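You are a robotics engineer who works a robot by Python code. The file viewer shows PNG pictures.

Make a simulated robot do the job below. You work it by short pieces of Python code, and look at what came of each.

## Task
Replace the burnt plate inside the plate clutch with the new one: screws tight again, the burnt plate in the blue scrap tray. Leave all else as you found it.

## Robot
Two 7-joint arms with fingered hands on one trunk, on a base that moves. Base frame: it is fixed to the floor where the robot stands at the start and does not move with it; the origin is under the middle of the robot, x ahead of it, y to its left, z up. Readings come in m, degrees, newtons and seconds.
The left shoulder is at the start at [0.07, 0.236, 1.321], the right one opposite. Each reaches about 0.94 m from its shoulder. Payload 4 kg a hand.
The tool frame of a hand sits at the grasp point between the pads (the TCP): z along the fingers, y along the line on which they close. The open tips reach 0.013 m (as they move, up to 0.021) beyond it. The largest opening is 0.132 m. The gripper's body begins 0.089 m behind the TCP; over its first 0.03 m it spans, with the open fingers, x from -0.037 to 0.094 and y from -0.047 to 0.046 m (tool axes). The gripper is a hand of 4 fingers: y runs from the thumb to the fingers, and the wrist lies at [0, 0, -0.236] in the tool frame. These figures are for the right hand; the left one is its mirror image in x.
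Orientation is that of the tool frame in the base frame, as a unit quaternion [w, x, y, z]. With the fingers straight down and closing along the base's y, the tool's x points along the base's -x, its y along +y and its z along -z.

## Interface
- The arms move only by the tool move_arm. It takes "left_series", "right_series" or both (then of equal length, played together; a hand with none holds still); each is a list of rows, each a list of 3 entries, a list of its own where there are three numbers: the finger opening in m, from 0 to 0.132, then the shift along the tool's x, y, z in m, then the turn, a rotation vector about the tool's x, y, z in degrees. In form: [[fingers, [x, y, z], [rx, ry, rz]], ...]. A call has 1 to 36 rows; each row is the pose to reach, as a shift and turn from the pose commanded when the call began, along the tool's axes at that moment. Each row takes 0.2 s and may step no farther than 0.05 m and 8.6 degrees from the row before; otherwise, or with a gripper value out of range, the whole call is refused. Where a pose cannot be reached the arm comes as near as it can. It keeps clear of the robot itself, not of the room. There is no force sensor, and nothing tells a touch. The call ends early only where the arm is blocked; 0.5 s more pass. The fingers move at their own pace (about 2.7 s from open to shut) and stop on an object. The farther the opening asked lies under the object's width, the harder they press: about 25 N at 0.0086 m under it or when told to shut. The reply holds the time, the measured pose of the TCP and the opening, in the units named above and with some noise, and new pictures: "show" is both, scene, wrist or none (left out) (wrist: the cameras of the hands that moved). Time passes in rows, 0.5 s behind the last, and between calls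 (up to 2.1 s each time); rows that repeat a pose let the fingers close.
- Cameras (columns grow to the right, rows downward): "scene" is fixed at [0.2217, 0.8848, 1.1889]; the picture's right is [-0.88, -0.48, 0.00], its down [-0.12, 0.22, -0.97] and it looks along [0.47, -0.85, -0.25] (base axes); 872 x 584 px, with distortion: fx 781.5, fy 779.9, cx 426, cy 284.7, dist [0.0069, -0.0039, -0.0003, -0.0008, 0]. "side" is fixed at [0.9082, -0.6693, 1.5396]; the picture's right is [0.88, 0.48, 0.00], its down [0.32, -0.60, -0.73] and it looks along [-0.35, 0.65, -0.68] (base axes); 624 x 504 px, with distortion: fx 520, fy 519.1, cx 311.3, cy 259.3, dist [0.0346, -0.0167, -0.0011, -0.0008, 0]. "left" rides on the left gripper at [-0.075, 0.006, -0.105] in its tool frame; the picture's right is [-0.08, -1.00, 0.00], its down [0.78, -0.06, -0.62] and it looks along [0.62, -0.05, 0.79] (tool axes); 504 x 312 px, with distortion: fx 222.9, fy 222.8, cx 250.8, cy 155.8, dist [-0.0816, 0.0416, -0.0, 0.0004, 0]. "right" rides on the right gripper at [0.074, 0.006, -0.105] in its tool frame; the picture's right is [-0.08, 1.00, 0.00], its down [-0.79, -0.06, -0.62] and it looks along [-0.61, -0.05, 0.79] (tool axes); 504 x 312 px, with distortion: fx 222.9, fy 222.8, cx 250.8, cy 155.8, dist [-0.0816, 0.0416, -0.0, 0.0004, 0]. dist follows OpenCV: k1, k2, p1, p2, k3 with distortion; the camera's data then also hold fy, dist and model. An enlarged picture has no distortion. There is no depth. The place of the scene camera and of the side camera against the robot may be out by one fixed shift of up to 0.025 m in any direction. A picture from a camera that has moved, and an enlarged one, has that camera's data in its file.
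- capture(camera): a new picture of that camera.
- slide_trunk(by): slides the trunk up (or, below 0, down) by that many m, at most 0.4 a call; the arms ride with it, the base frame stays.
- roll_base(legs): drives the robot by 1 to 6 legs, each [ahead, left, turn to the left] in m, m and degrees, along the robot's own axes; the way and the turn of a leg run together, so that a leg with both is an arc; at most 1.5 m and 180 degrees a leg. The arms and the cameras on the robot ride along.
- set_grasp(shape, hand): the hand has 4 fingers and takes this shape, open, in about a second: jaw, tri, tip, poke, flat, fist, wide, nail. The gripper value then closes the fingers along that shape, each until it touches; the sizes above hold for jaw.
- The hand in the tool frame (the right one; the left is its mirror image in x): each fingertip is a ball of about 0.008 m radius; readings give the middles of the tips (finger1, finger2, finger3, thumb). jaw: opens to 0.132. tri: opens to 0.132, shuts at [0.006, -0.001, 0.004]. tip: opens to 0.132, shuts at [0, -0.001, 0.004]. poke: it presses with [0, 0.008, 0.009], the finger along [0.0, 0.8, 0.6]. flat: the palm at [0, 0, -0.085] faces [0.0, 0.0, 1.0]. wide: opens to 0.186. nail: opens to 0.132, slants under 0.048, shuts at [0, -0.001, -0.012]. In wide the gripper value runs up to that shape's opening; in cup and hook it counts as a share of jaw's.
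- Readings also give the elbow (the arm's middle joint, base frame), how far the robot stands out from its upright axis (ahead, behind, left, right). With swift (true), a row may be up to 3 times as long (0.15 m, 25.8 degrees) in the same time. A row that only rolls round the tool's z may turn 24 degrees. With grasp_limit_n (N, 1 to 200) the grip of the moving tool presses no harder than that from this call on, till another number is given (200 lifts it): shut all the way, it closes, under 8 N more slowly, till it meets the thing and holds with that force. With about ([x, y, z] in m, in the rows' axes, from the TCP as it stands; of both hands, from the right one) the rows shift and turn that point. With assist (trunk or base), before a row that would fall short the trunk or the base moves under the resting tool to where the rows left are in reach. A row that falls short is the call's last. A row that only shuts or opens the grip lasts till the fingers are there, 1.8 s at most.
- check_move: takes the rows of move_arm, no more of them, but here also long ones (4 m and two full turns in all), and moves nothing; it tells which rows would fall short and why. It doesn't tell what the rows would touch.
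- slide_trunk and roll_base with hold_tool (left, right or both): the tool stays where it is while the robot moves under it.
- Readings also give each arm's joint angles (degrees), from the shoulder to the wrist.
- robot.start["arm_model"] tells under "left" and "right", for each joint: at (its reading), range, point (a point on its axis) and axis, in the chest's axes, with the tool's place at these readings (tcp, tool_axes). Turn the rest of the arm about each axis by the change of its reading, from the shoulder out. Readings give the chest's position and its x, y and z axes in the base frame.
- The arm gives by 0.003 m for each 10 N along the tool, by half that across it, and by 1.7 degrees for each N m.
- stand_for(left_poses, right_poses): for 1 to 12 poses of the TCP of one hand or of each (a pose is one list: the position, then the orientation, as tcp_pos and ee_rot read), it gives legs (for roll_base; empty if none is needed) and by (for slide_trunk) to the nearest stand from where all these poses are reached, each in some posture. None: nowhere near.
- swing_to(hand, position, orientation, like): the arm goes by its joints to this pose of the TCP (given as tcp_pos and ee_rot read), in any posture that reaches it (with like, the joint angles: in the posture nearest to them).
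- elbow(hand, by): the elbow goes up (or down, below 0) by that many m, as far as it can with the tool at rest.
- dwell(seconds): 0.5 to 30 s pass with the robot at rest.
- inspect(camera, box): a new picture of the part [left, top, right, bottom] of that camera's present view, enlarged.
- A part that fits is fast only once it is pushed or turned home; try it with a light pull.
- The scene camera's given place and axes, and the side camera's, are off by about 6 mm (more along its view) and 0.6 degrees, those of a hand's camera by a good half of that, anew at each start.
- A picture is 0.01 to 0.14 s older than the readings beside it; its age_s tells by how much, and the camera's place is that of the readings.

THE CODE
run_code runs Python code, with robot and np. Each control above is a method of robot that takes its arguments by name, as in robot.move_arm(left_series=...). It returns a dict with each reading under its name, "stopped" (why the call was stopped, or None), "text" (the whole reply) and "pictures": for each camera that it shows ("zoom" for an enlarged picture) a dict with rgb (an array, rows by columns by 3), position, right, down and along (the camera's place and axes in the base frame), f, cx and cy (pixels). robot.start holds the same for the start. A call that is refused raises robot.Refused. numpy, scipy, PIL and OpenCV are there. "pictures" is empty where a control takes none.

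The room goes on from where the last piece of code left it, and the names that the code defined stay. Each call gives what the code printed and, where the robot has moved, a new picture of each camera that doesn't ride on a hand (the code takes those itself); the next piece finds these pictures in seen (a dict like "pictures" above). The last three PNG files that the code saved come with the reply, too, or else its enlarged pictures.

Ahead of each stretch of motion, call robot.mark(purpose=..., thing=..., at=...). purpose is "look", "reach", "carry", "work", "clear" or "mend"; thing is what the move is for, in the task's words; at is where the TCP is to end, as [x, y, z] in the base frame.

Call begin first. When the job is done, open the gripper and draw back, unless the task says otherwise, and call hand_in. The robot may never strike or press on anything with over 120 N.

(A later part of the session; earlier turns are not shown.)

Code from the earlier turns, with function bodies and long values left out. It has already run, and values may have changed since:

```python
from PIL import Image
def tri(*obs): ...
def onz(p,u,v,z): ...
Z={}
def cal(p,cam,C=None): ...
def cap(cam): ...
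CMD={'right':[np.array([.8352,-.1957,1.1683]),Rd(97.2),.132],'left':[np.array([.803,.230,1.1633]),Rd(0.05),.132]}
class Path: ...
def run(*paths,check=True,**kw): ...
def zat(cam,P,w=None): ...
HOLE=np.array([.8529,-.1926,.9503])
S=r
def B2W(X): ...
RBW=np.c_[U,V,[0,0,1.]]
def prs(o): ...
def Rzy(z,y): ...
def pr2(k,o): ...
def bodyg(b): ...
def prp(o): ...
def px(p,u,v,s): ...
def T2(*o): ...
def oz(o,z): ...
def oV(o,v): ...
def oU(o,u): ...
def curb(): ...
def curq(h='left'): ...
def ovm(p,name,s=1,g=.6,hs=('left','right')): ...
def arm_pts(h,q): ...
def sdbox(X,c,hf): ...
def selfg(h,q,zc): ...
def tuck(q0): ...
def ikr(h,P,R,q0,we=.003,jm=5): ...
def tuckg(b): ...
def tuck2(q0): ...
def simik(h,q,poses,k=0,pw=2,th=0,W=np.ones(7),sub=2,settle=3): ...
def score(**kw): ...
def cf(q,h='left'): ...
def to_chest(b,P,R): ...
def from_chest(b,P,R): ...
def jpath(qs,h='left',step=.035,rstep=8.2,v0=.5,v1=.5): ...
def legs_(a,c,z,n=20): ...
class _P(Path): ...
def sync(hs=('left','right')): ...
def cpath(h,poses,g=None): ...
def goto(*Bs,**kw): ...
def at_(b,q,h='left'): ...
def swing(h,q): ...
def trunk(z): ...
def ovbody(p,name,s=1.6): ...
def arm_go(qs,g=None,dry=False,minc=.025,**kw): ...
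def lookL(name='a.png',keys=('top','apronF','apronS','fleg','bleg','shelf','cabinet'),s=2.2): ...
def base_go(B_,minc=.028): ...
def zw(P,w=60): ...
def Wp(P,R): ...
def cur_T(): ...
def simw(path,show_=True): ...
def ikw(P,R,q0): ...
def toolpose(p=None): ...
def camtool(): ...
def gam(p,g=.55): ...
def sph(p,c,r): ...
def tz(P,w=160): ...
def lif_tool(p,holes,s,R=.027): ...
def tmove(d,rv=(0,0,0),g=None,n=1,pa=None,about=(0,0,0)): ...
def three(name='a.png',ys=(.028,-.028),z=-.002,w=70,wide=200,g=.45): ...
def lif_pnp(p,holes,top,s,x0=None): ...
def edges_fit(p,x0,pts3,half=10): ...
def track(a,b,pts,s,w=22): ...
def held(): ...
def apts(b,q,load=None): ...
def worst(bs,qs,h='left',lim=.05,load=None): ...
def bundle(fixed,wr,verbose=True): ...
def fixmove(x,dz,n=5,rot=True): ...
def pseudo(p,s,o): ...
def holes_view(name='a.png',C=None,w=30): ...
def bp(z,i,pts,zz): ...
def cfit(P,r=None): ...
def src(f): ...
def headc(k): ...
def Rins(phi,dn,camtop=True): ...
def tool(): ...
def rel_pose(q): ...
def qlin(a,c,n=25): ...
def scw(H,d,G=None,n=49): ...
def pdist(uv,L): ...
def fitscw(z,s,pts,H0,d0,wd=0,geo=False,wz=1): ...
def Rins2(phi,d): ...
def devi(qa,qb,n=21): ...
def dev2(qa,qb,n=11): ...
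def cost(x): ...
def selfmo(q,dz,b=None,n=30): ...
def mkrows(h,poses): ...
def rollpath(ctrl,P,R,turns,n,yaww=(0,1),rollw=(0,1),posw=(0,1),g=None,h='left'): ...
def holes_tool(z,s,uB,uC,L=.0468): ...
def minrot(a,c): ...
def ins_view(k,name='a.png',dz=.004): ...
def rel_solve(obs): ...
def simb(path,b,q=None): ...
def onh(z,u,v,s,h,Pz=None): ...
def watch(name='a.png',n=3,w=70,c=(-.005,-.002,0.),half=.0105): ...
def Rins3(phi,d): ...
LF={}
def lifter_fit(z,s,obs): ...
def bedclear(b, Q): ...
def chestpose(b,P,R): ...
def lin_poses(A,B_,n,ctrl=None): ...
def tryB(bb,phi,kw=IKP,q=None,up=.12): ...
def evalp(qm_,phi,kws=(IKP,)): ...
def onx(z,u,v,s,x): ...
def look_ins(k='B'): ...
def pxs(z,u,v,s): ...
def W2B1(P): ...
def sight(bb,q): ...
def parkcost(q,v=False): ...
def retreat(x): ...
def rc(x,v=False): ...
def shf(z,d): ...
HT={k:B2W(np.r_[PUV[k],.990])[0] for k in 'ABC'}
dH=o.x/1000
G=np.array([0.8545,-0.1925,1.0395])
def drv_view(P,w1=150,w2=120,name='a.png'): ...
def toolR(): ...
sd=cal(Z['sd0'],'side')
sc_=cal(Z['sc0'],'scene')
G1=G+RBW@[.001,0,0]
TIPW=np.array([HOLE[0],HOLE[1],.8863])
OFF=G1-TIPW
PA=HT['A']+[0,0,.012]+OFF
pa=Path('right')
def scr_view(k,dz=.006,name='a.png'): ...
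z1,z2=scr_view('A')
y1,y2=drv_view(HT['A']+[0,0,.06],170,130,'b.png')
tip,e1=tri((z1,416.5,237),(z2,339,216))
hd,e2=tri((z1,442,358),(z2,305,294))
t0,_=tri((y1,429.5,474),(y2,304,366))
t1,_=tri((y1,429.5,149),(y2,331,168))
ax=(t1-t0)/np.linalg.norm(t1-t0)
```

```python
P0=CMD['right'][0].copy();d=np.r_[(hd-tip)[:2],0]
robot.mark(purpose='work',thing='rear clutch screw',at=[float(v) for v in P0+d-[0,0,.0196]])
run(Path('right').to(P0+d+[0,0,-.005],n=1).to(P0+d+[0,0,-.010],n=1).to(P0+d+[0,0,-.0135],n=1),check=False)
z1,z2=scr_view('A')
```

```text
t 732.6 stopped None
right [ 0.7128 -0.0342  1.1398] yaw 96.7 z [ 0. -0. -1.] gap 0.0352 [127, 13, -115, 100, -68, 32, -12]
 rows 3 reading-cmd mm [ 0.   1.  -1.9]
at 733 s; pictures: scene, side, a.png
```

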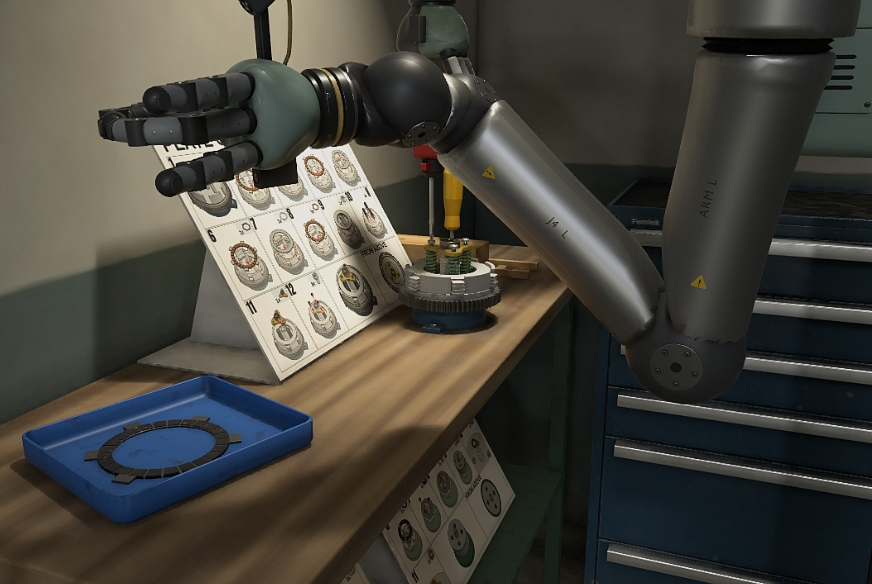

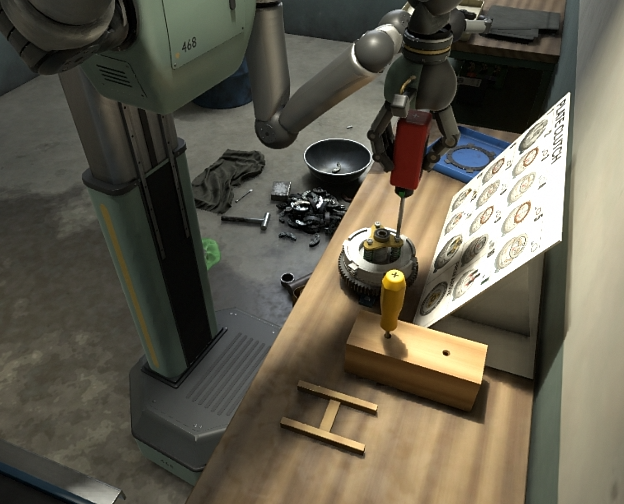

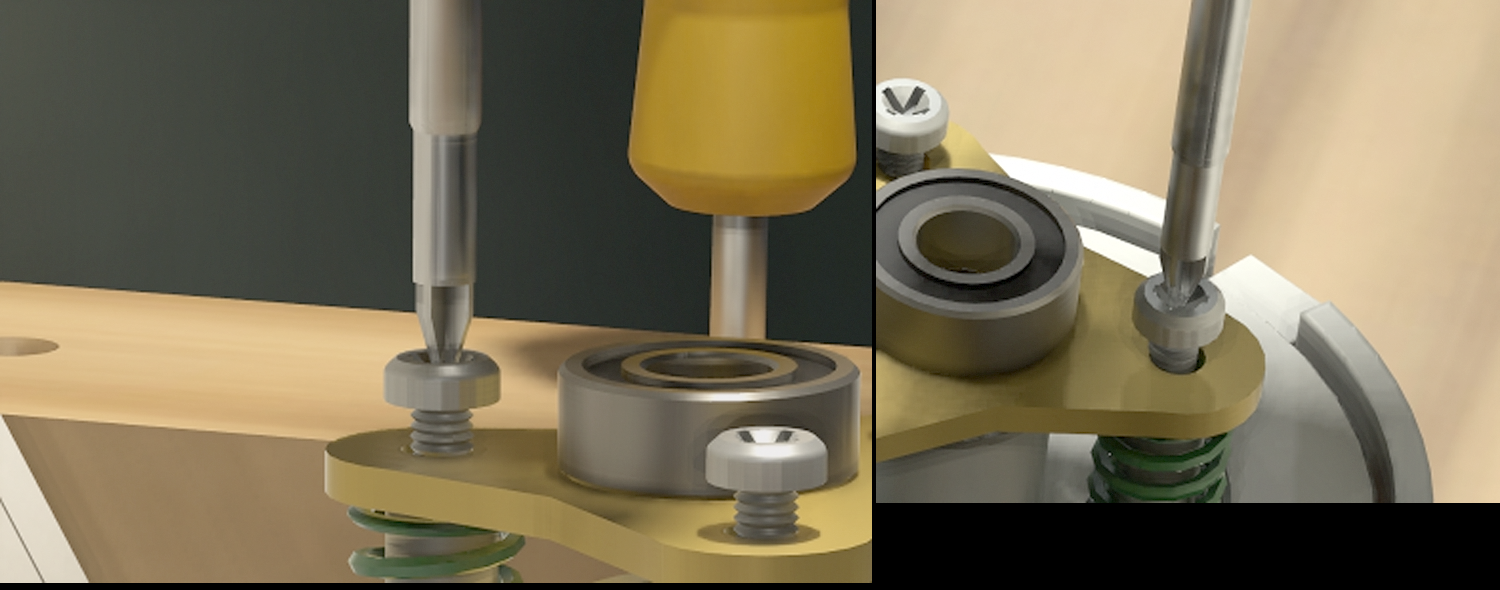

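```python
P0=CMD['right'][0].copy();SEAT_A=P0-[0,0,.0013]
pa=Path('right')
for dz in [.001,.004,.007,.0084,.0088,.0092,.0096,.010]: pa.to(SEAT_A-[0,0,dz],n=1)
run(pa,check=False)
print(S['right_finger_gap'],S['right_fingertips'])
z1,z2=scr_view('A')
```

```text
t 734.3 stopped None
right [ 0.712  -0.0335  1.1369] yaw 96.9 z [ 0.0013  0.0015 -1.    ] gap 0.0367 [126, 13, -115, 100, -68, 32, -12]
 rows 8 reading-cmd mm [-0.8  1.7  6.5]
0.0367 [[0.023, 0.024, 0.0054], [0.0001, 0.027, 0.0049], [-0.0239, 0.0234, 0.0055], [-0.0003, -0.0271, 0.0036]]
at 734 s; pictures: scene, side, a.png
```

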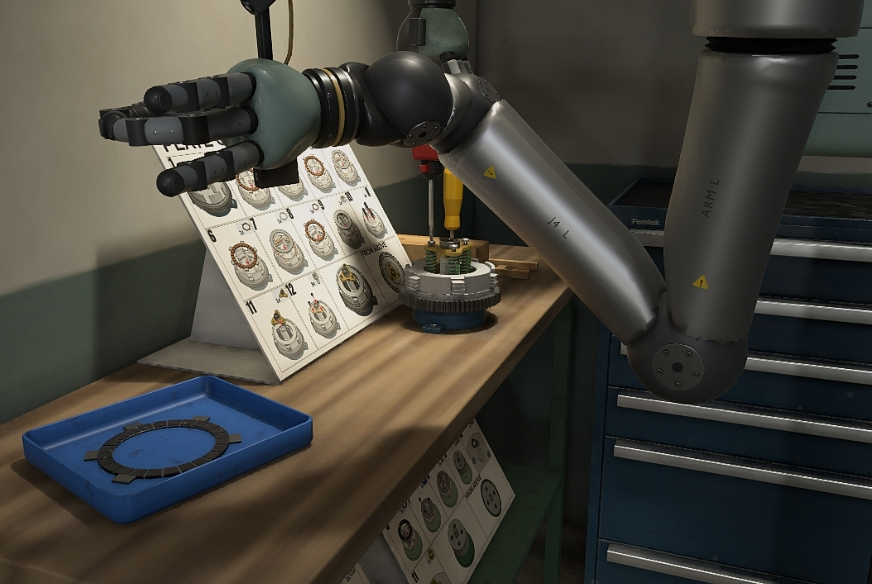

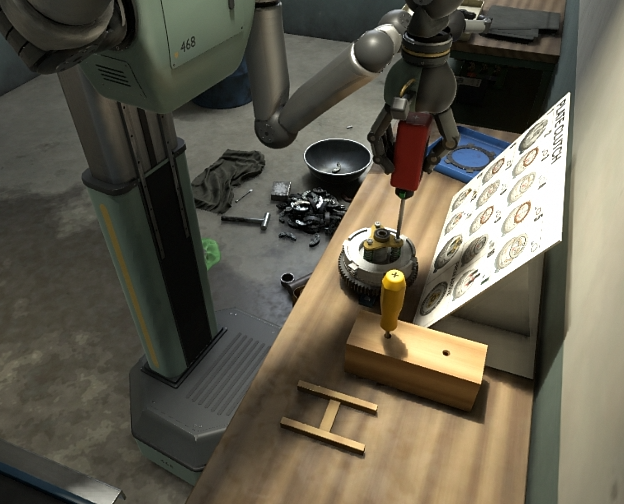

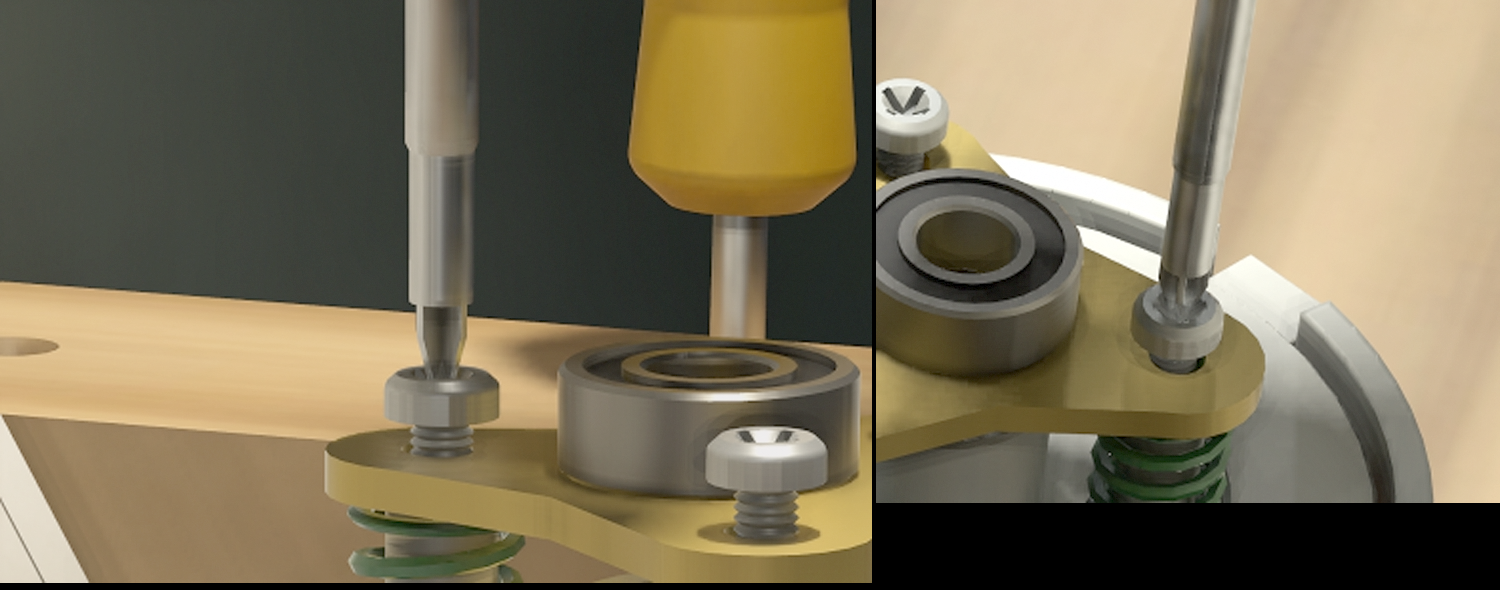

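```python
pa=Path('right')
for dz in np.linspace(.0104,.0125,6): pa.to(SEAT_A-[0,0,dz],n=1)
pa.wait(3)
run(pa,check=False)
print(S['right_finger_gap'],S['right_fingertips'])
z1,z2=scr_view('A')
```

```text
t 738.5 stopped None
right [ 0.7115 -0.0327  1.1327] yaw 97.2 z [ 0.0013  0.0015 -1.    ] gap 0.0368 [126, 13, -116, 100, -68, 31, -12]
 rows 9 reading-cmd mm [-1.3  2.5  4.8]
0.0368 [[0.023, 0.024, 0.0054], [0.0, 0.0269, 0.0051], [-0.0228, 0.0236, 0.0052], [-0.0003, -0.0271, 0.0036]]
at 739 s; pictures: scene, side, a.png
```

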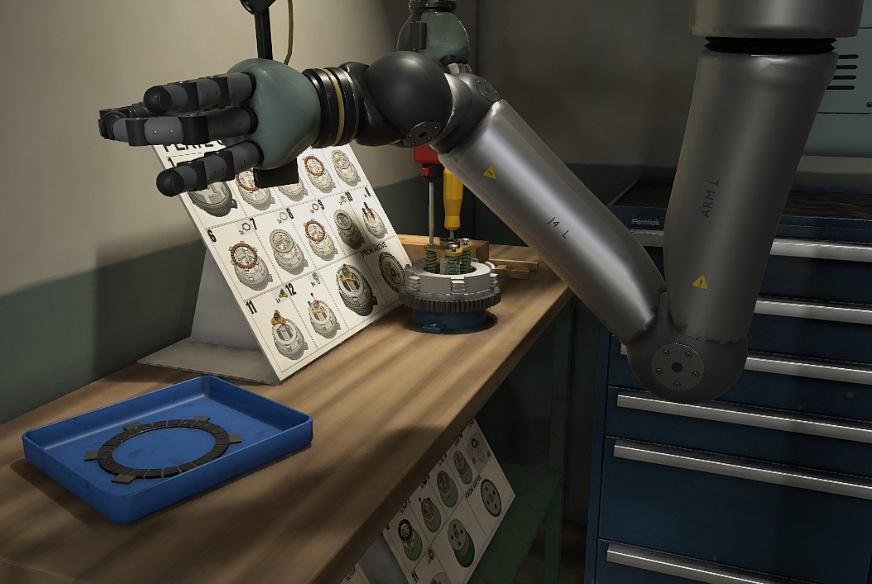

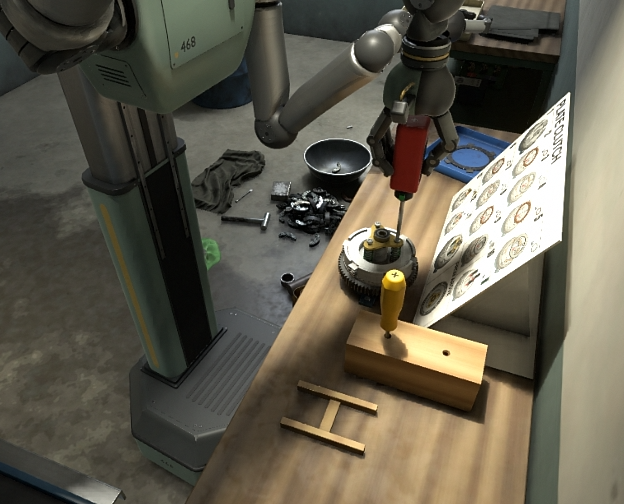

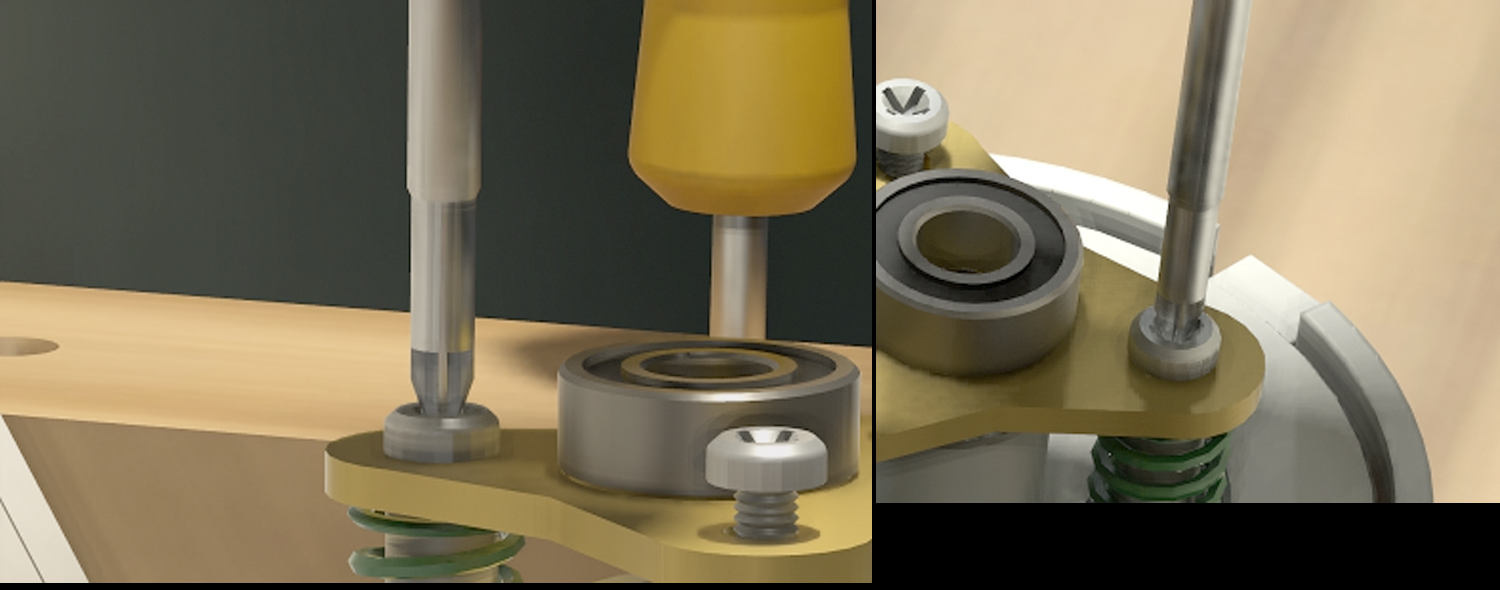

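```python
za,zb=z1,z2
z1,z2=scr_view('A',name='b.png')
im=Image.new('RGB',(1400,700))
for i,z in enumerate([za,z1]):
    im.paste(Image.fromarray(gam(z,.6)['rgb']).crop((360,320,535,495)).resize((700,700),Image.BICUBIC),(700*i,0))
im.save('a.png')
print(tri((z1,442,411),(z2,299,328)))
print([k for k in Z.keys()][:60])
```

```text
(array([ 0.7122, -0.0343,  0.9848]), [4.272590253650902e-06, 4.272590253541475e-06])
['sc_cl', 'sd_cl', 'r_0', 'sc_dr', 'sd_dr', 'sc_np', 'sd_np', 'sc_lh', 'sc_rh', 'sd_rh', 'sd_far', 'sc_tray', 'r_np', 'l_cl', 'sd_blk', 'sc0', 'sd0', 'l0', 'r0', 'sc_pin', 'sd_pin', 'sd_rtop', 'r1', 'l1', 'sc_rh1', 'sd_rh1', 'r_1a', 'r_1b', 'r2']
at 741 s; pictures: b.png, a.png
```

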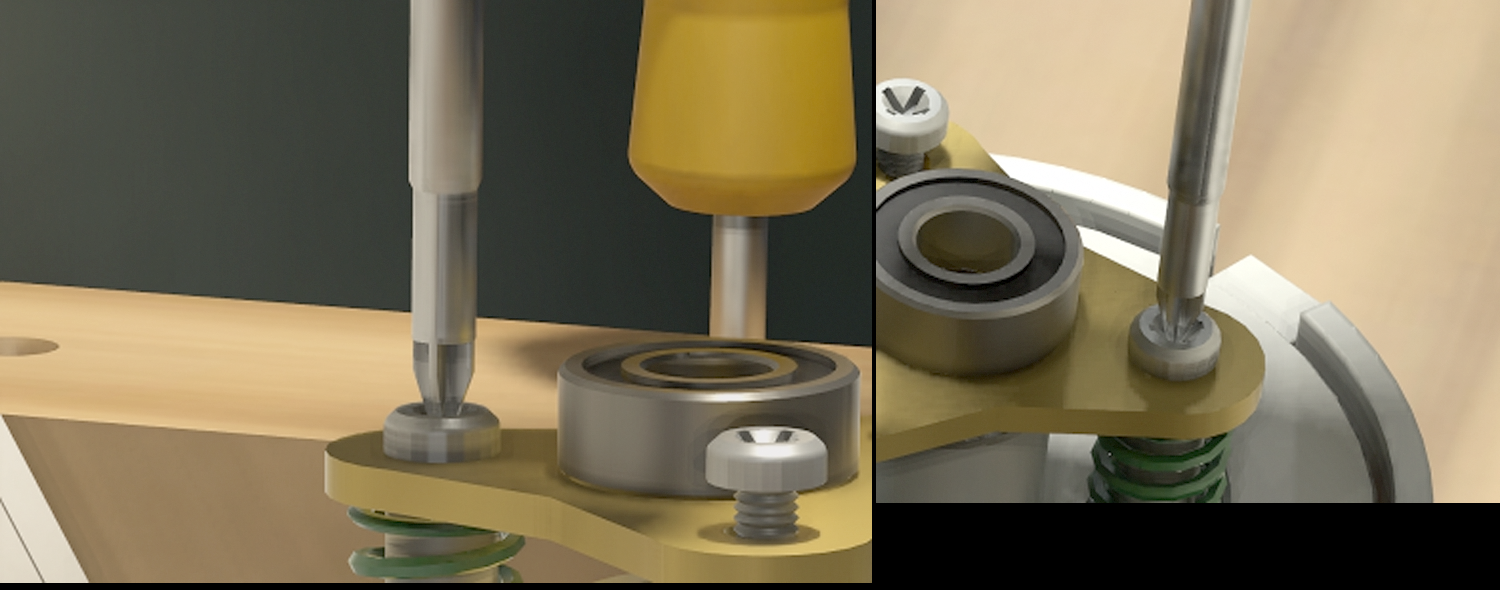

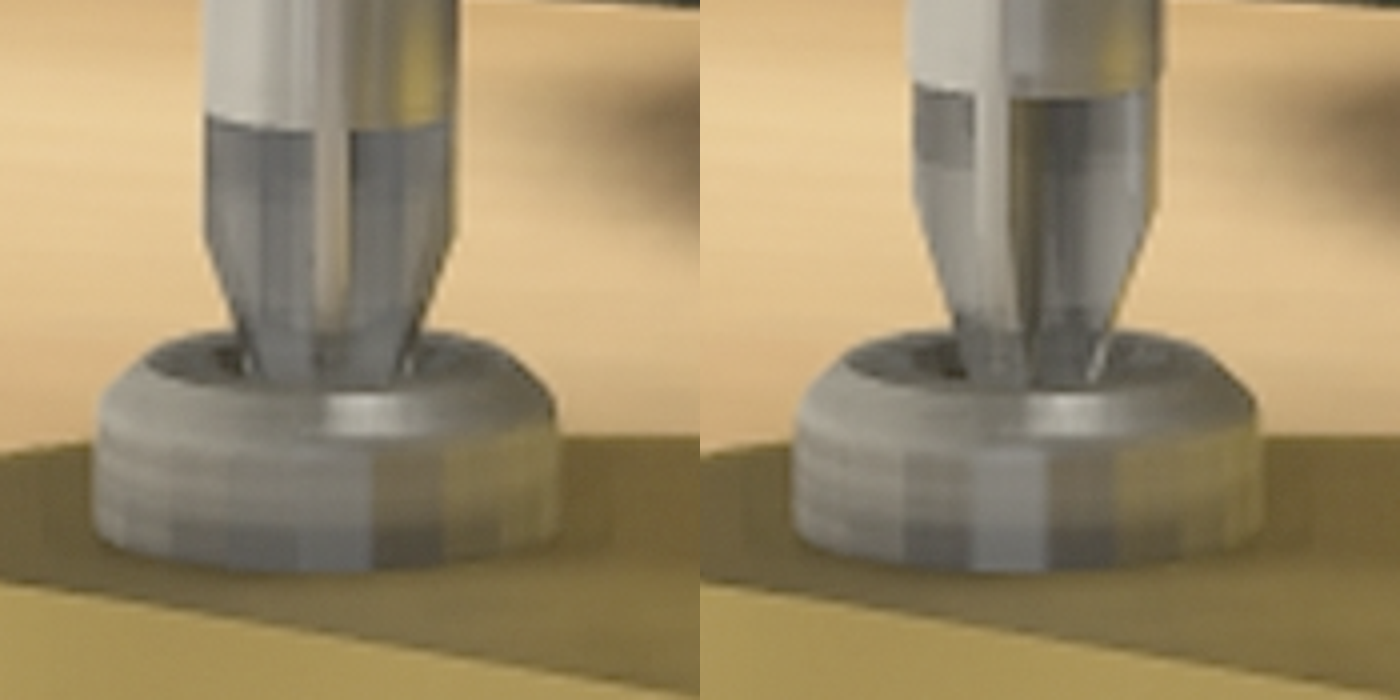

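```python
import cv2
def warp_to(zsrc,zdst,box,s):
    x0,y0,x1,y1=box;uu,vv=np.meshgrid((np.arange((x1-x0)*s)+.5)/s-.5+x0,(np.arange((y1-y0)*s)+.5)/s-.5+y0)
    A=np.c_[zdst['right'],zdst['down'],zdst['along']];B_=np.c_[zsrc['right'],zsrc['down'],zsrc['along']]
    d=np.stack([(uu-zdst['cx'])/zdst['f'],(vv-zdst['cy'])/zdst['f'],np.ones_like(uu)],-1)@A.T@B_
    return cv2.remap(zsrc['rgb'],(d[...,0]/d[...,2]*zsrc['f']+zsrc['cx']).astype('f4'),(d[...,1]/d[...,2]*zsrc['f']+zsrc['cy']).astype('f4'),cv2.INTER_CUBIC)
z0=cal(Z['sc_cl'],'scene');print(z0['f'],z1['f'])
box=(320,330,570,510)
a=warp_to(gam(z0,.7),z1,box,3);c=warp_to(gam(z1,.6),z1,box,3)
Image.fromarray(np.hstack([a,c])).save('a.png')
```

```text
4692.0 11364.6
at 741 s; pictures: a.png
```

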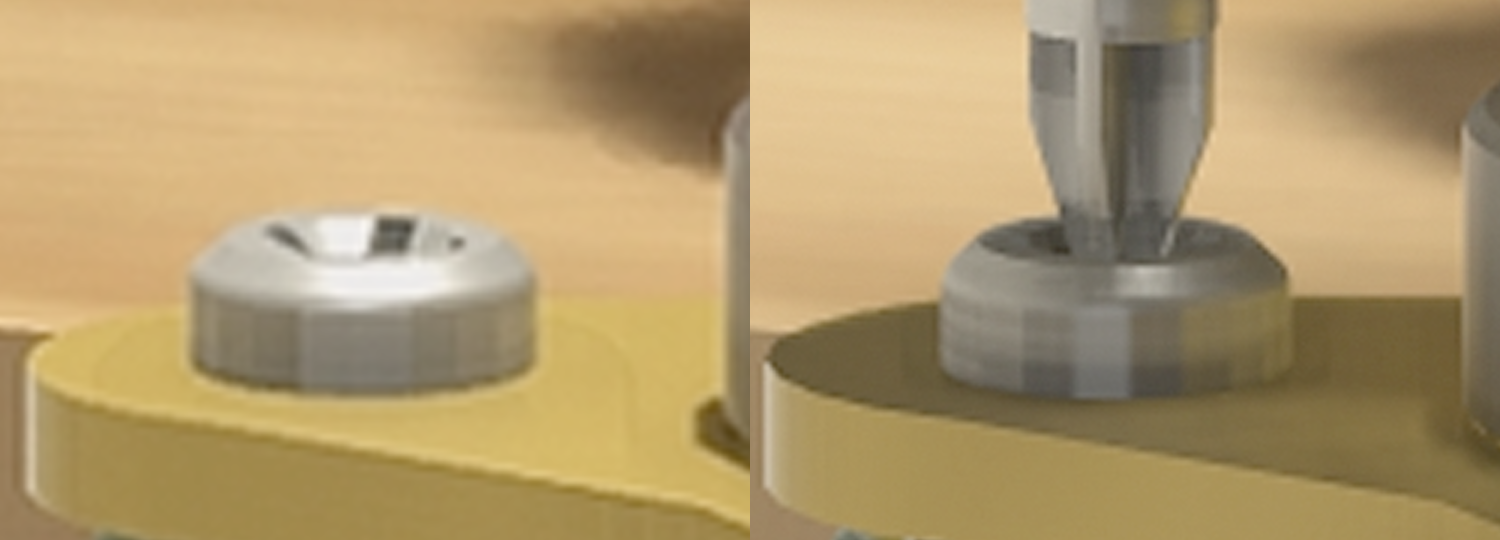

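```python
OFFC=np.array([.0006,-.0011,.1537])+(hd-HT['A'])*[1,1,0]   # command minus tip, referred to the post table
def hop(k,up=.012,h=.002):
    P0=CMD['right'][0].copy();E=HT[k]+OFFC+[0,0,h];zt=.990+OFFC[2]
    pa=Path('right').to(P0+[0,0,.005],n=1).to(np.r_[P0[:2],zt-.004],n=1).to(np.r_[P0[:2],zt+.004],n=1)
    pa.curve([np.r_[P0[:2],zt+up+.004],np.r_[E[:2],zt+up+.004]],E,step=.016,v0=.7,v1=.3)
    print([((e[0]-OFFC-HT[k])*1000).round(1).tolist() for e in pa.p]);return pa
pa=hop('B')
robot.mark(purpose='carry',thing='red power screwdriver',at=[float(v) for v in pa.last[0]])
run(pa)
print(S['right_finger_gap'],S['right_fingertips'])
z1,z2=scr_view('B',dz=.002)
```

```text
[[43.1, -18.2, -10.8], [43.1, -18.2, -4.0], [43.1, -18.2, 4.0], [36.8, -15.6, 10.5], [24.9, -10.5, 12.7], [12.5, -5.3, 11.7], [2.8, -1.2, 7.5], [0.0, 0.0, 2.0]]
t 742.8 stopped None
right [ 0.6696 -0.0157  1.1439] yaw 97.0 z [-0.0015  0.0013 -1.    ] gap 0.0364 [128, 13, -111, 107, -68, 32, -4]
 rows 8 reading-cmd mm [-0.1  1.2 -1.8]
0.0364 [[0.023, 0.024, 0.0054], [0.0, 0.0269, 0.0051], [-0.0228, 0.0236, 0.0052], [0.0001, -0.0252, 0.0027]]
at 743 s; pictures: scene, side, a.png
```

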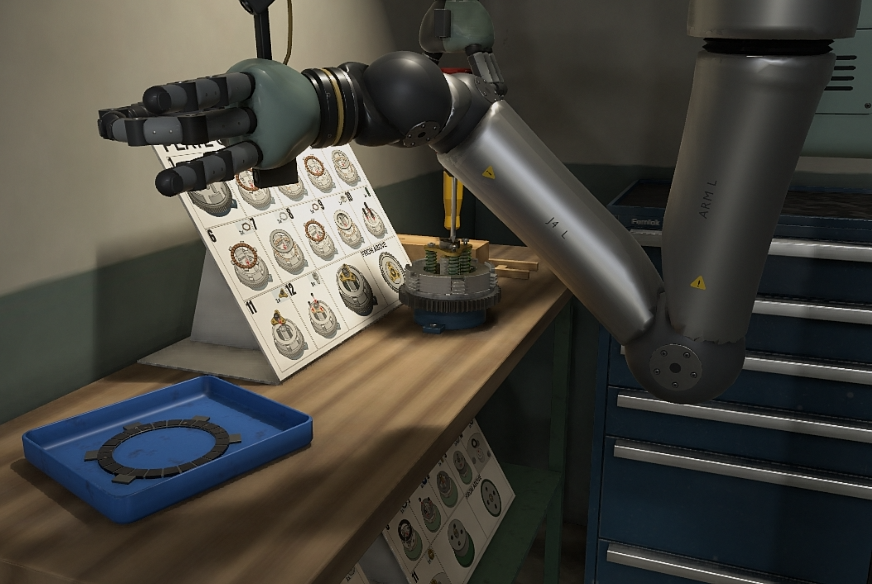

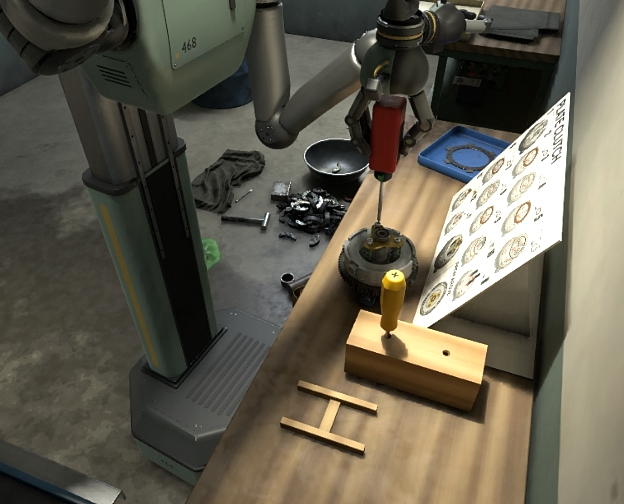

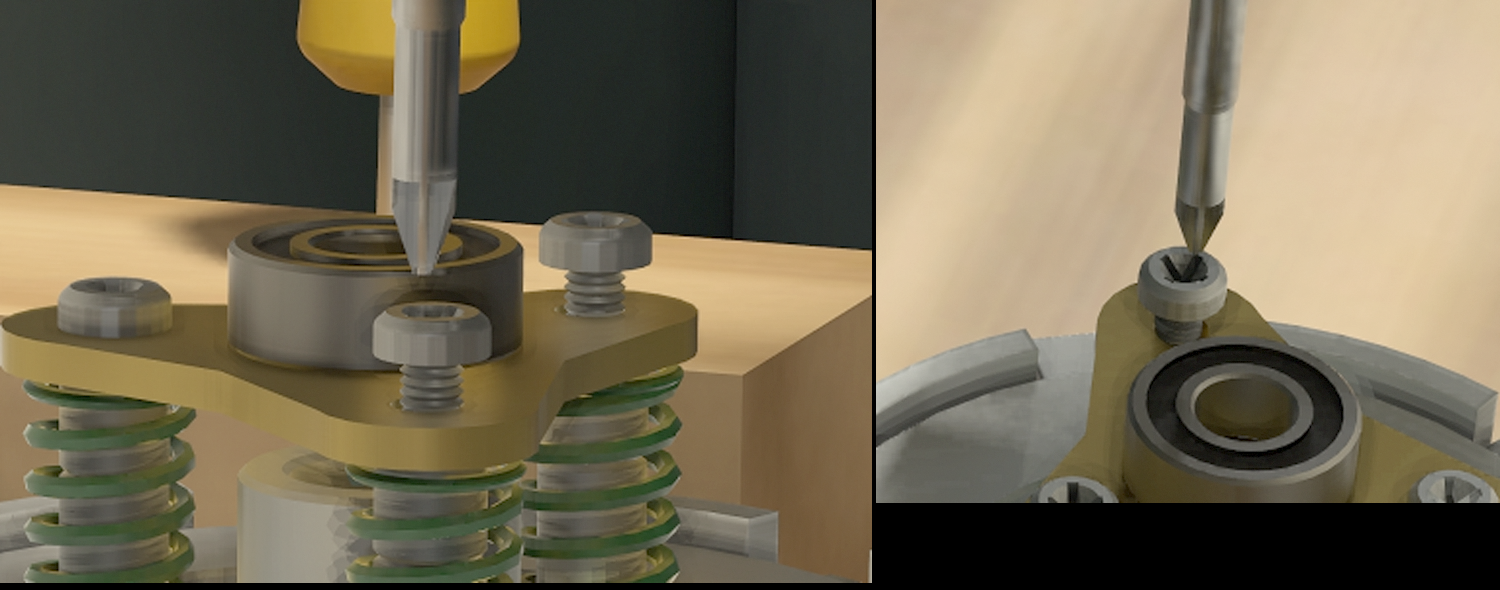

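```python
tip,e1=tri((z1,423,274),(z2,322,256));hd,e2=tri((z1,432,313),(z2,308,269))
print(tip,e1,hd,e2,'tip-head',((tip-hd)*1000).round(2),'HT',HT['B'])
zr=cal(cap('right'),'right');Image.fromarray(gam(zr,.6)['rgb']).resize((1008,624),Image.BICUBIC).save('b.png')
```

```text
[ 0.6709 -0.017   0.9933] [0.00028564783147781497, 0.00028564783147778407] [ 0.6692 -0.016   0.99  ] [6.596452753467234e-05, 6.596452753460104e-05] tip-head [ 1.71 -0.97  3.35] HT [ 0.6691 -0.0155  0.99  ]
at 743 s; pictures: b.png
```

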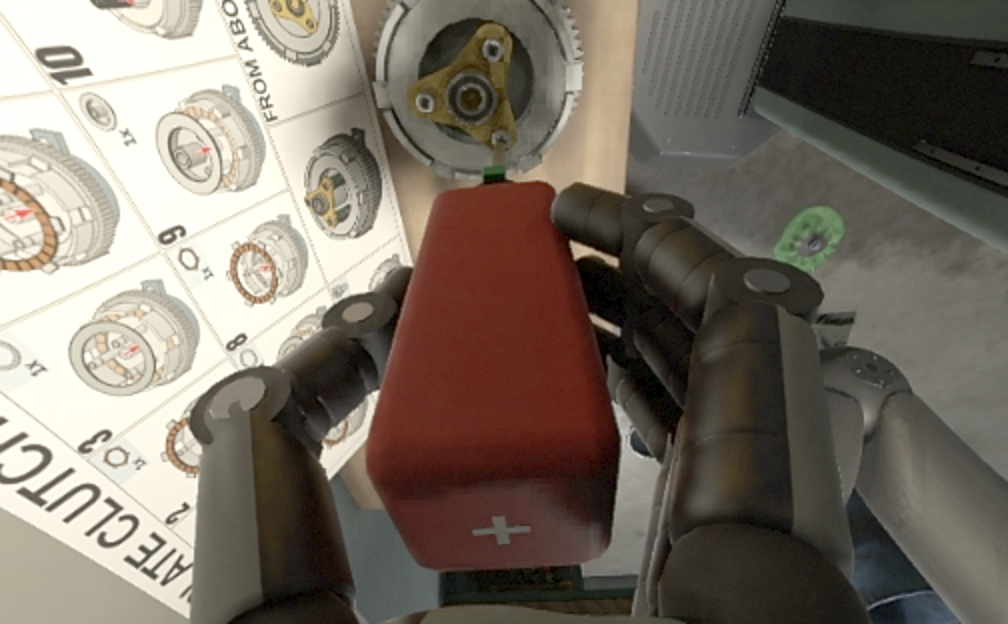

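```python
za=zat('right',LF['O']-dH,50);Image.fromarray(gam(za,.6)['rgb']).resize((1260,783),Image.BICUBIC).save('a.png')
zb=zat('side',HT['A']-[0,0,.005],30);Image.fromarray(gam(zb,.6)['rgb']).save('b.png')
```

```text
at 743 s; pictures: a.png, b.png
```

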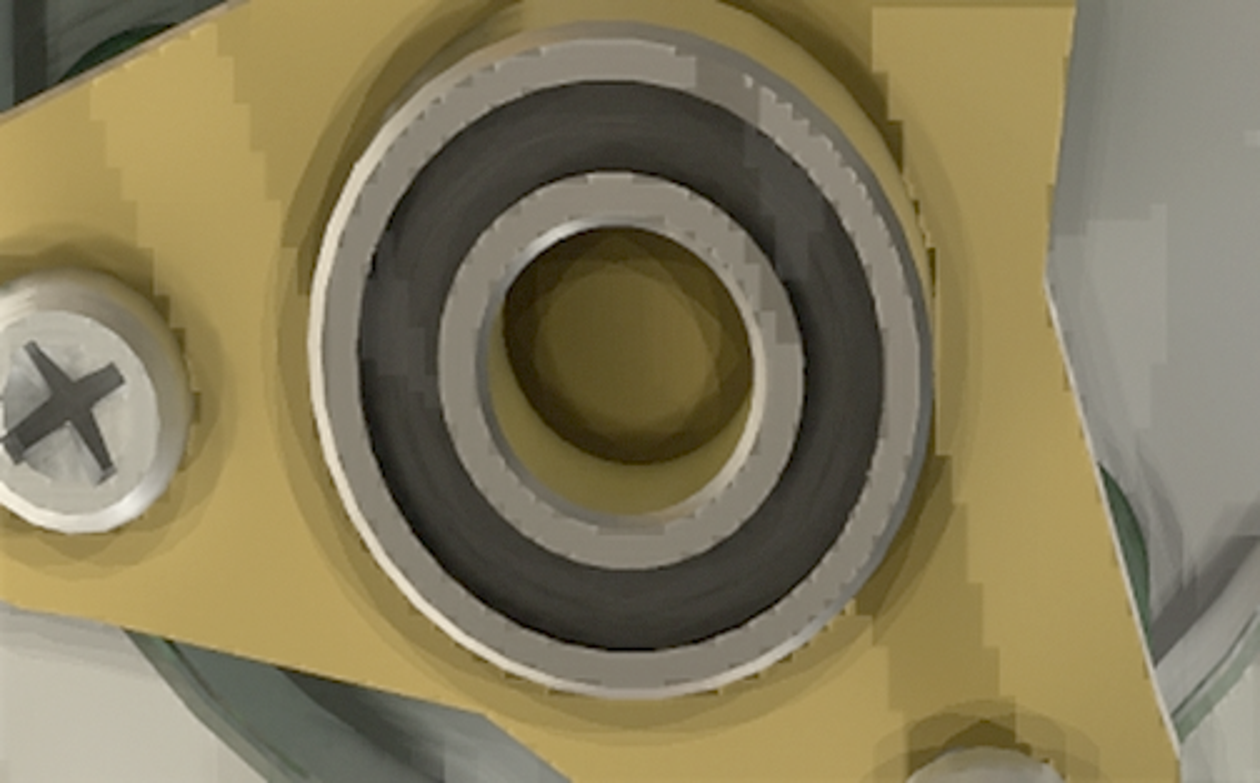

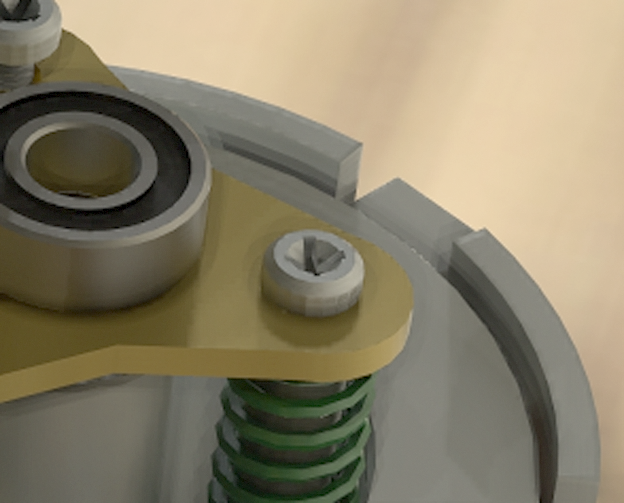

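```python
def drive(k,tip,hd,name,hold=5):
    P0=CMD['right'][0].copy();d=np.r_[(hd-tip)[:2],0];seat=P0+d-[0,0,tip[2]-hd[2]+.0032]
    robot.mark(purpose='work',thing=name,at=[float(v) for v in seat-[0,0,.0048]])
    pa=Path('right').to(np.r_[seat[:2],seat[2]+.0045],n=1).to(seat+[0,0,.002],n=1)
    for dz in [.001,.004,.007]+list(np.linspace(.0084,.0128,12)): pa.to(seat-[0,0,dz],n=1)
    pa.wait(hold);run(pa,check=False);print(S['right_finger_gap']);return seat
SEAT_B=drive('B',tip,hd,'front left clutch screw')
z1,z2=scr_view('B',dz=.002)
box=(310,280,560,460)
a=warp_to(gam(z0,.7),z1,box,3);c=warp_to(gam(z1,.6),z1,box,3)
Image.fromarray(np.hstack([a,c])).save('b.png')
```

```text
t 747.3 stopped None
right [ 0.6676 -0.015   1.1308] yaw 97.2 z [ 0.0026  0.003  -1.    ] gap 0.0373 [126, 13, -111, 108, -67, 30, -3]
 rows 22 reading-cmd mm [-0.4  1.   4.5]
0.0373
at 748 s; pictures: scene, side, a.png, b.png
```

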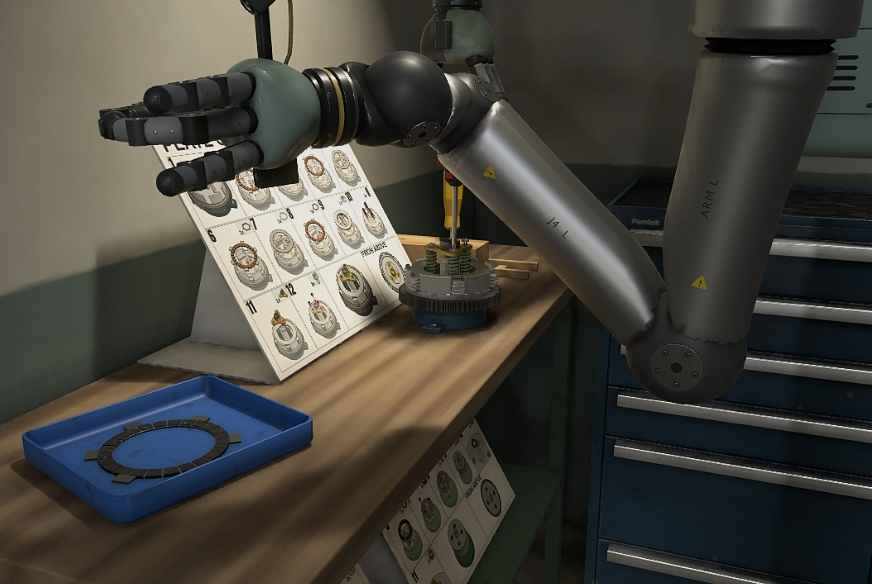

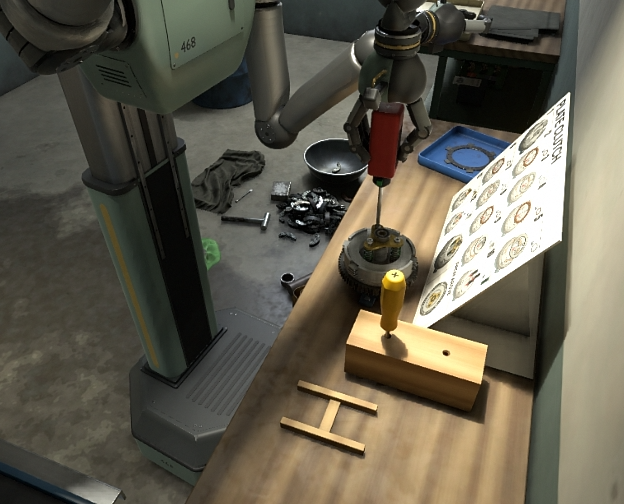

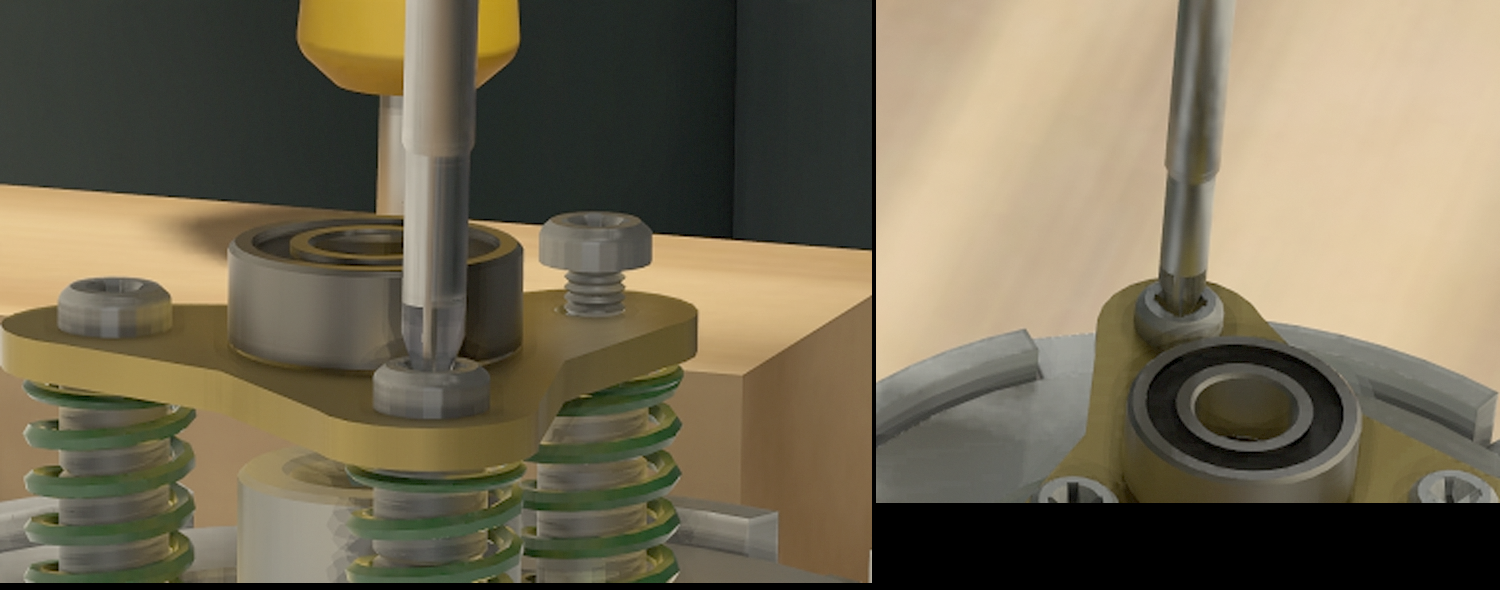

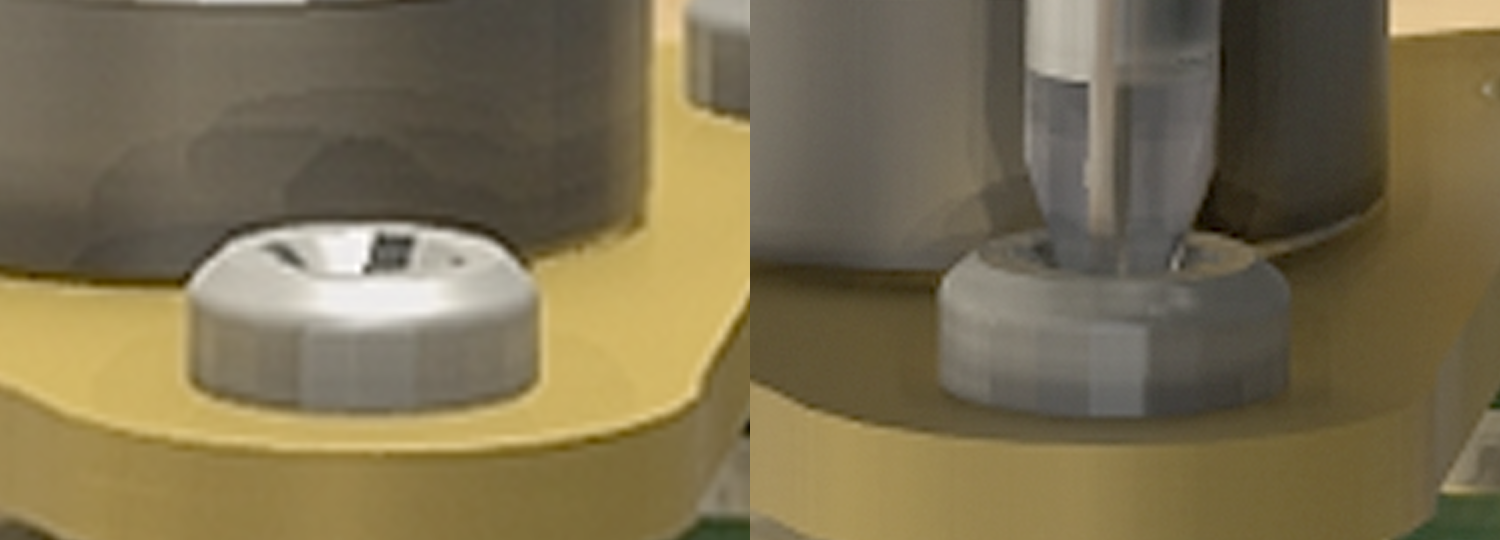

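```python
OFFC=OFFC-np.array([.00171,-.00097,.00135])
pa=hop('C')
robot.mark(purpose='carry',thing='red power screwdriver',at=[float(v) for v in pa.last[0]])
run(pa)
print(S['right_finger_gap'],S['right_fingertips'])
z1,z2=scr_view('C',dz=.002)
```

```text
[[-5.8, 46.4, -11.0], [-5.8, 46.4, -4.0], [-5.8, 46.4, 4.0], [-5.0, 39.7, 10.6], [-3.4, 26.9, 12.7], [-1.7, 13.5, 11.7], [-0.4, 3.0, 7.5], [0.0, 0.0, 2.0]]
t 749.6 stopped None
right [ 0.6729 -0.0617  1.1435] yaw 97.1 z [ 0. -0. -1.] gap 0.0368 [128, 20, -113, 111, -69, 30, -8]
 rows 8 reading-cmd mm [-0.9  0.7 -0.9]
0.0368 [[0.0231, 0.0255, 0.0056], [0.0, 0.0269, 0.0051], [-0.0228, 0.0236, 0.0052], [-0.0002, -0.0263, 0.0017]]
at 750 s; pictures: scene, side, a.png
```

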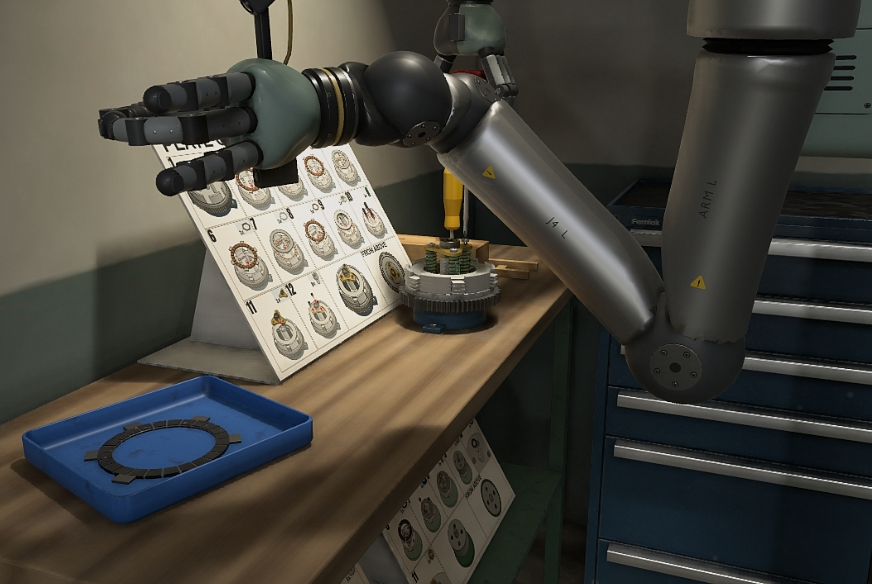

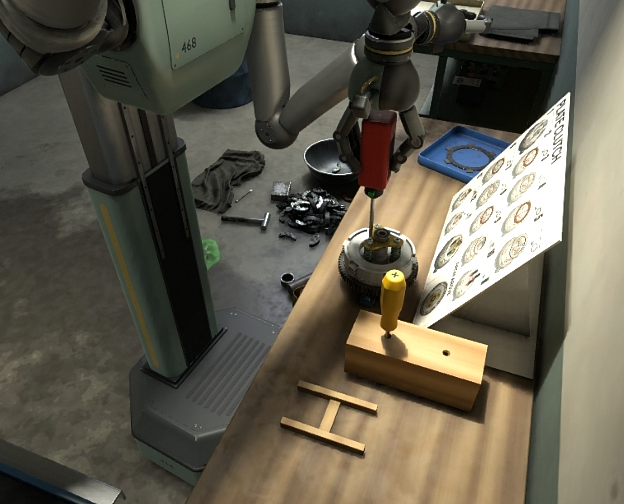

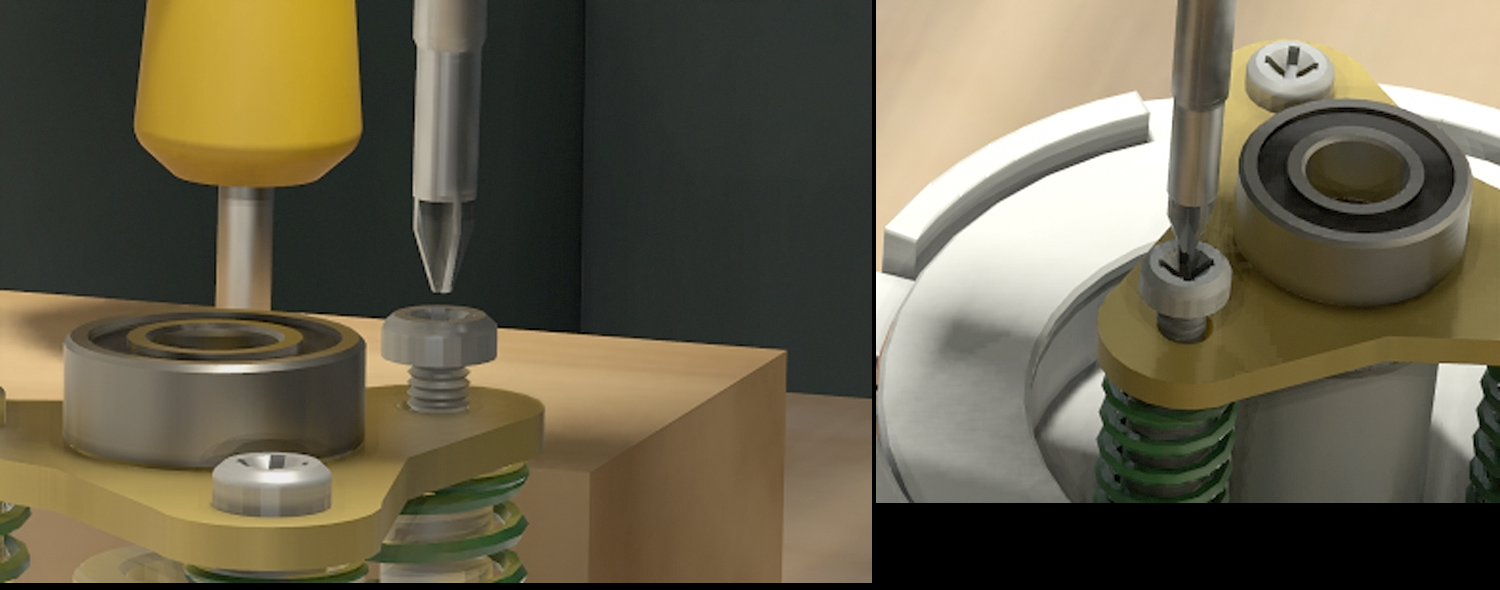

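```python
Image.fromarray(gam(z2,.55)['rgb']).crop((240,160,390,340)).resize((750,900),Image.BICUBIC).save('b.png')
tip,e1=tri((z1,441,292),(z2,313,256));hd,e2=tri((z1,439,315),(z2,311,264))
print(tip,e1,hd,e2,'tip-head',((tip-hd)*1000).round(2),'HT',HT['C'])
```

```text
[ 0.6755 -0.0633  0.992 ] [0.00016476646393361912, 0.00016476646393339913] [ 0.6751 -0.0624  0.99  ] [6.450052335198299e-05, 6.450052335193664e-05] tip-head [ 0.36 -0.86  2.03] HT [ 0.675 -0.062  0.99 ]
at 750 s; pictures: b.png
```

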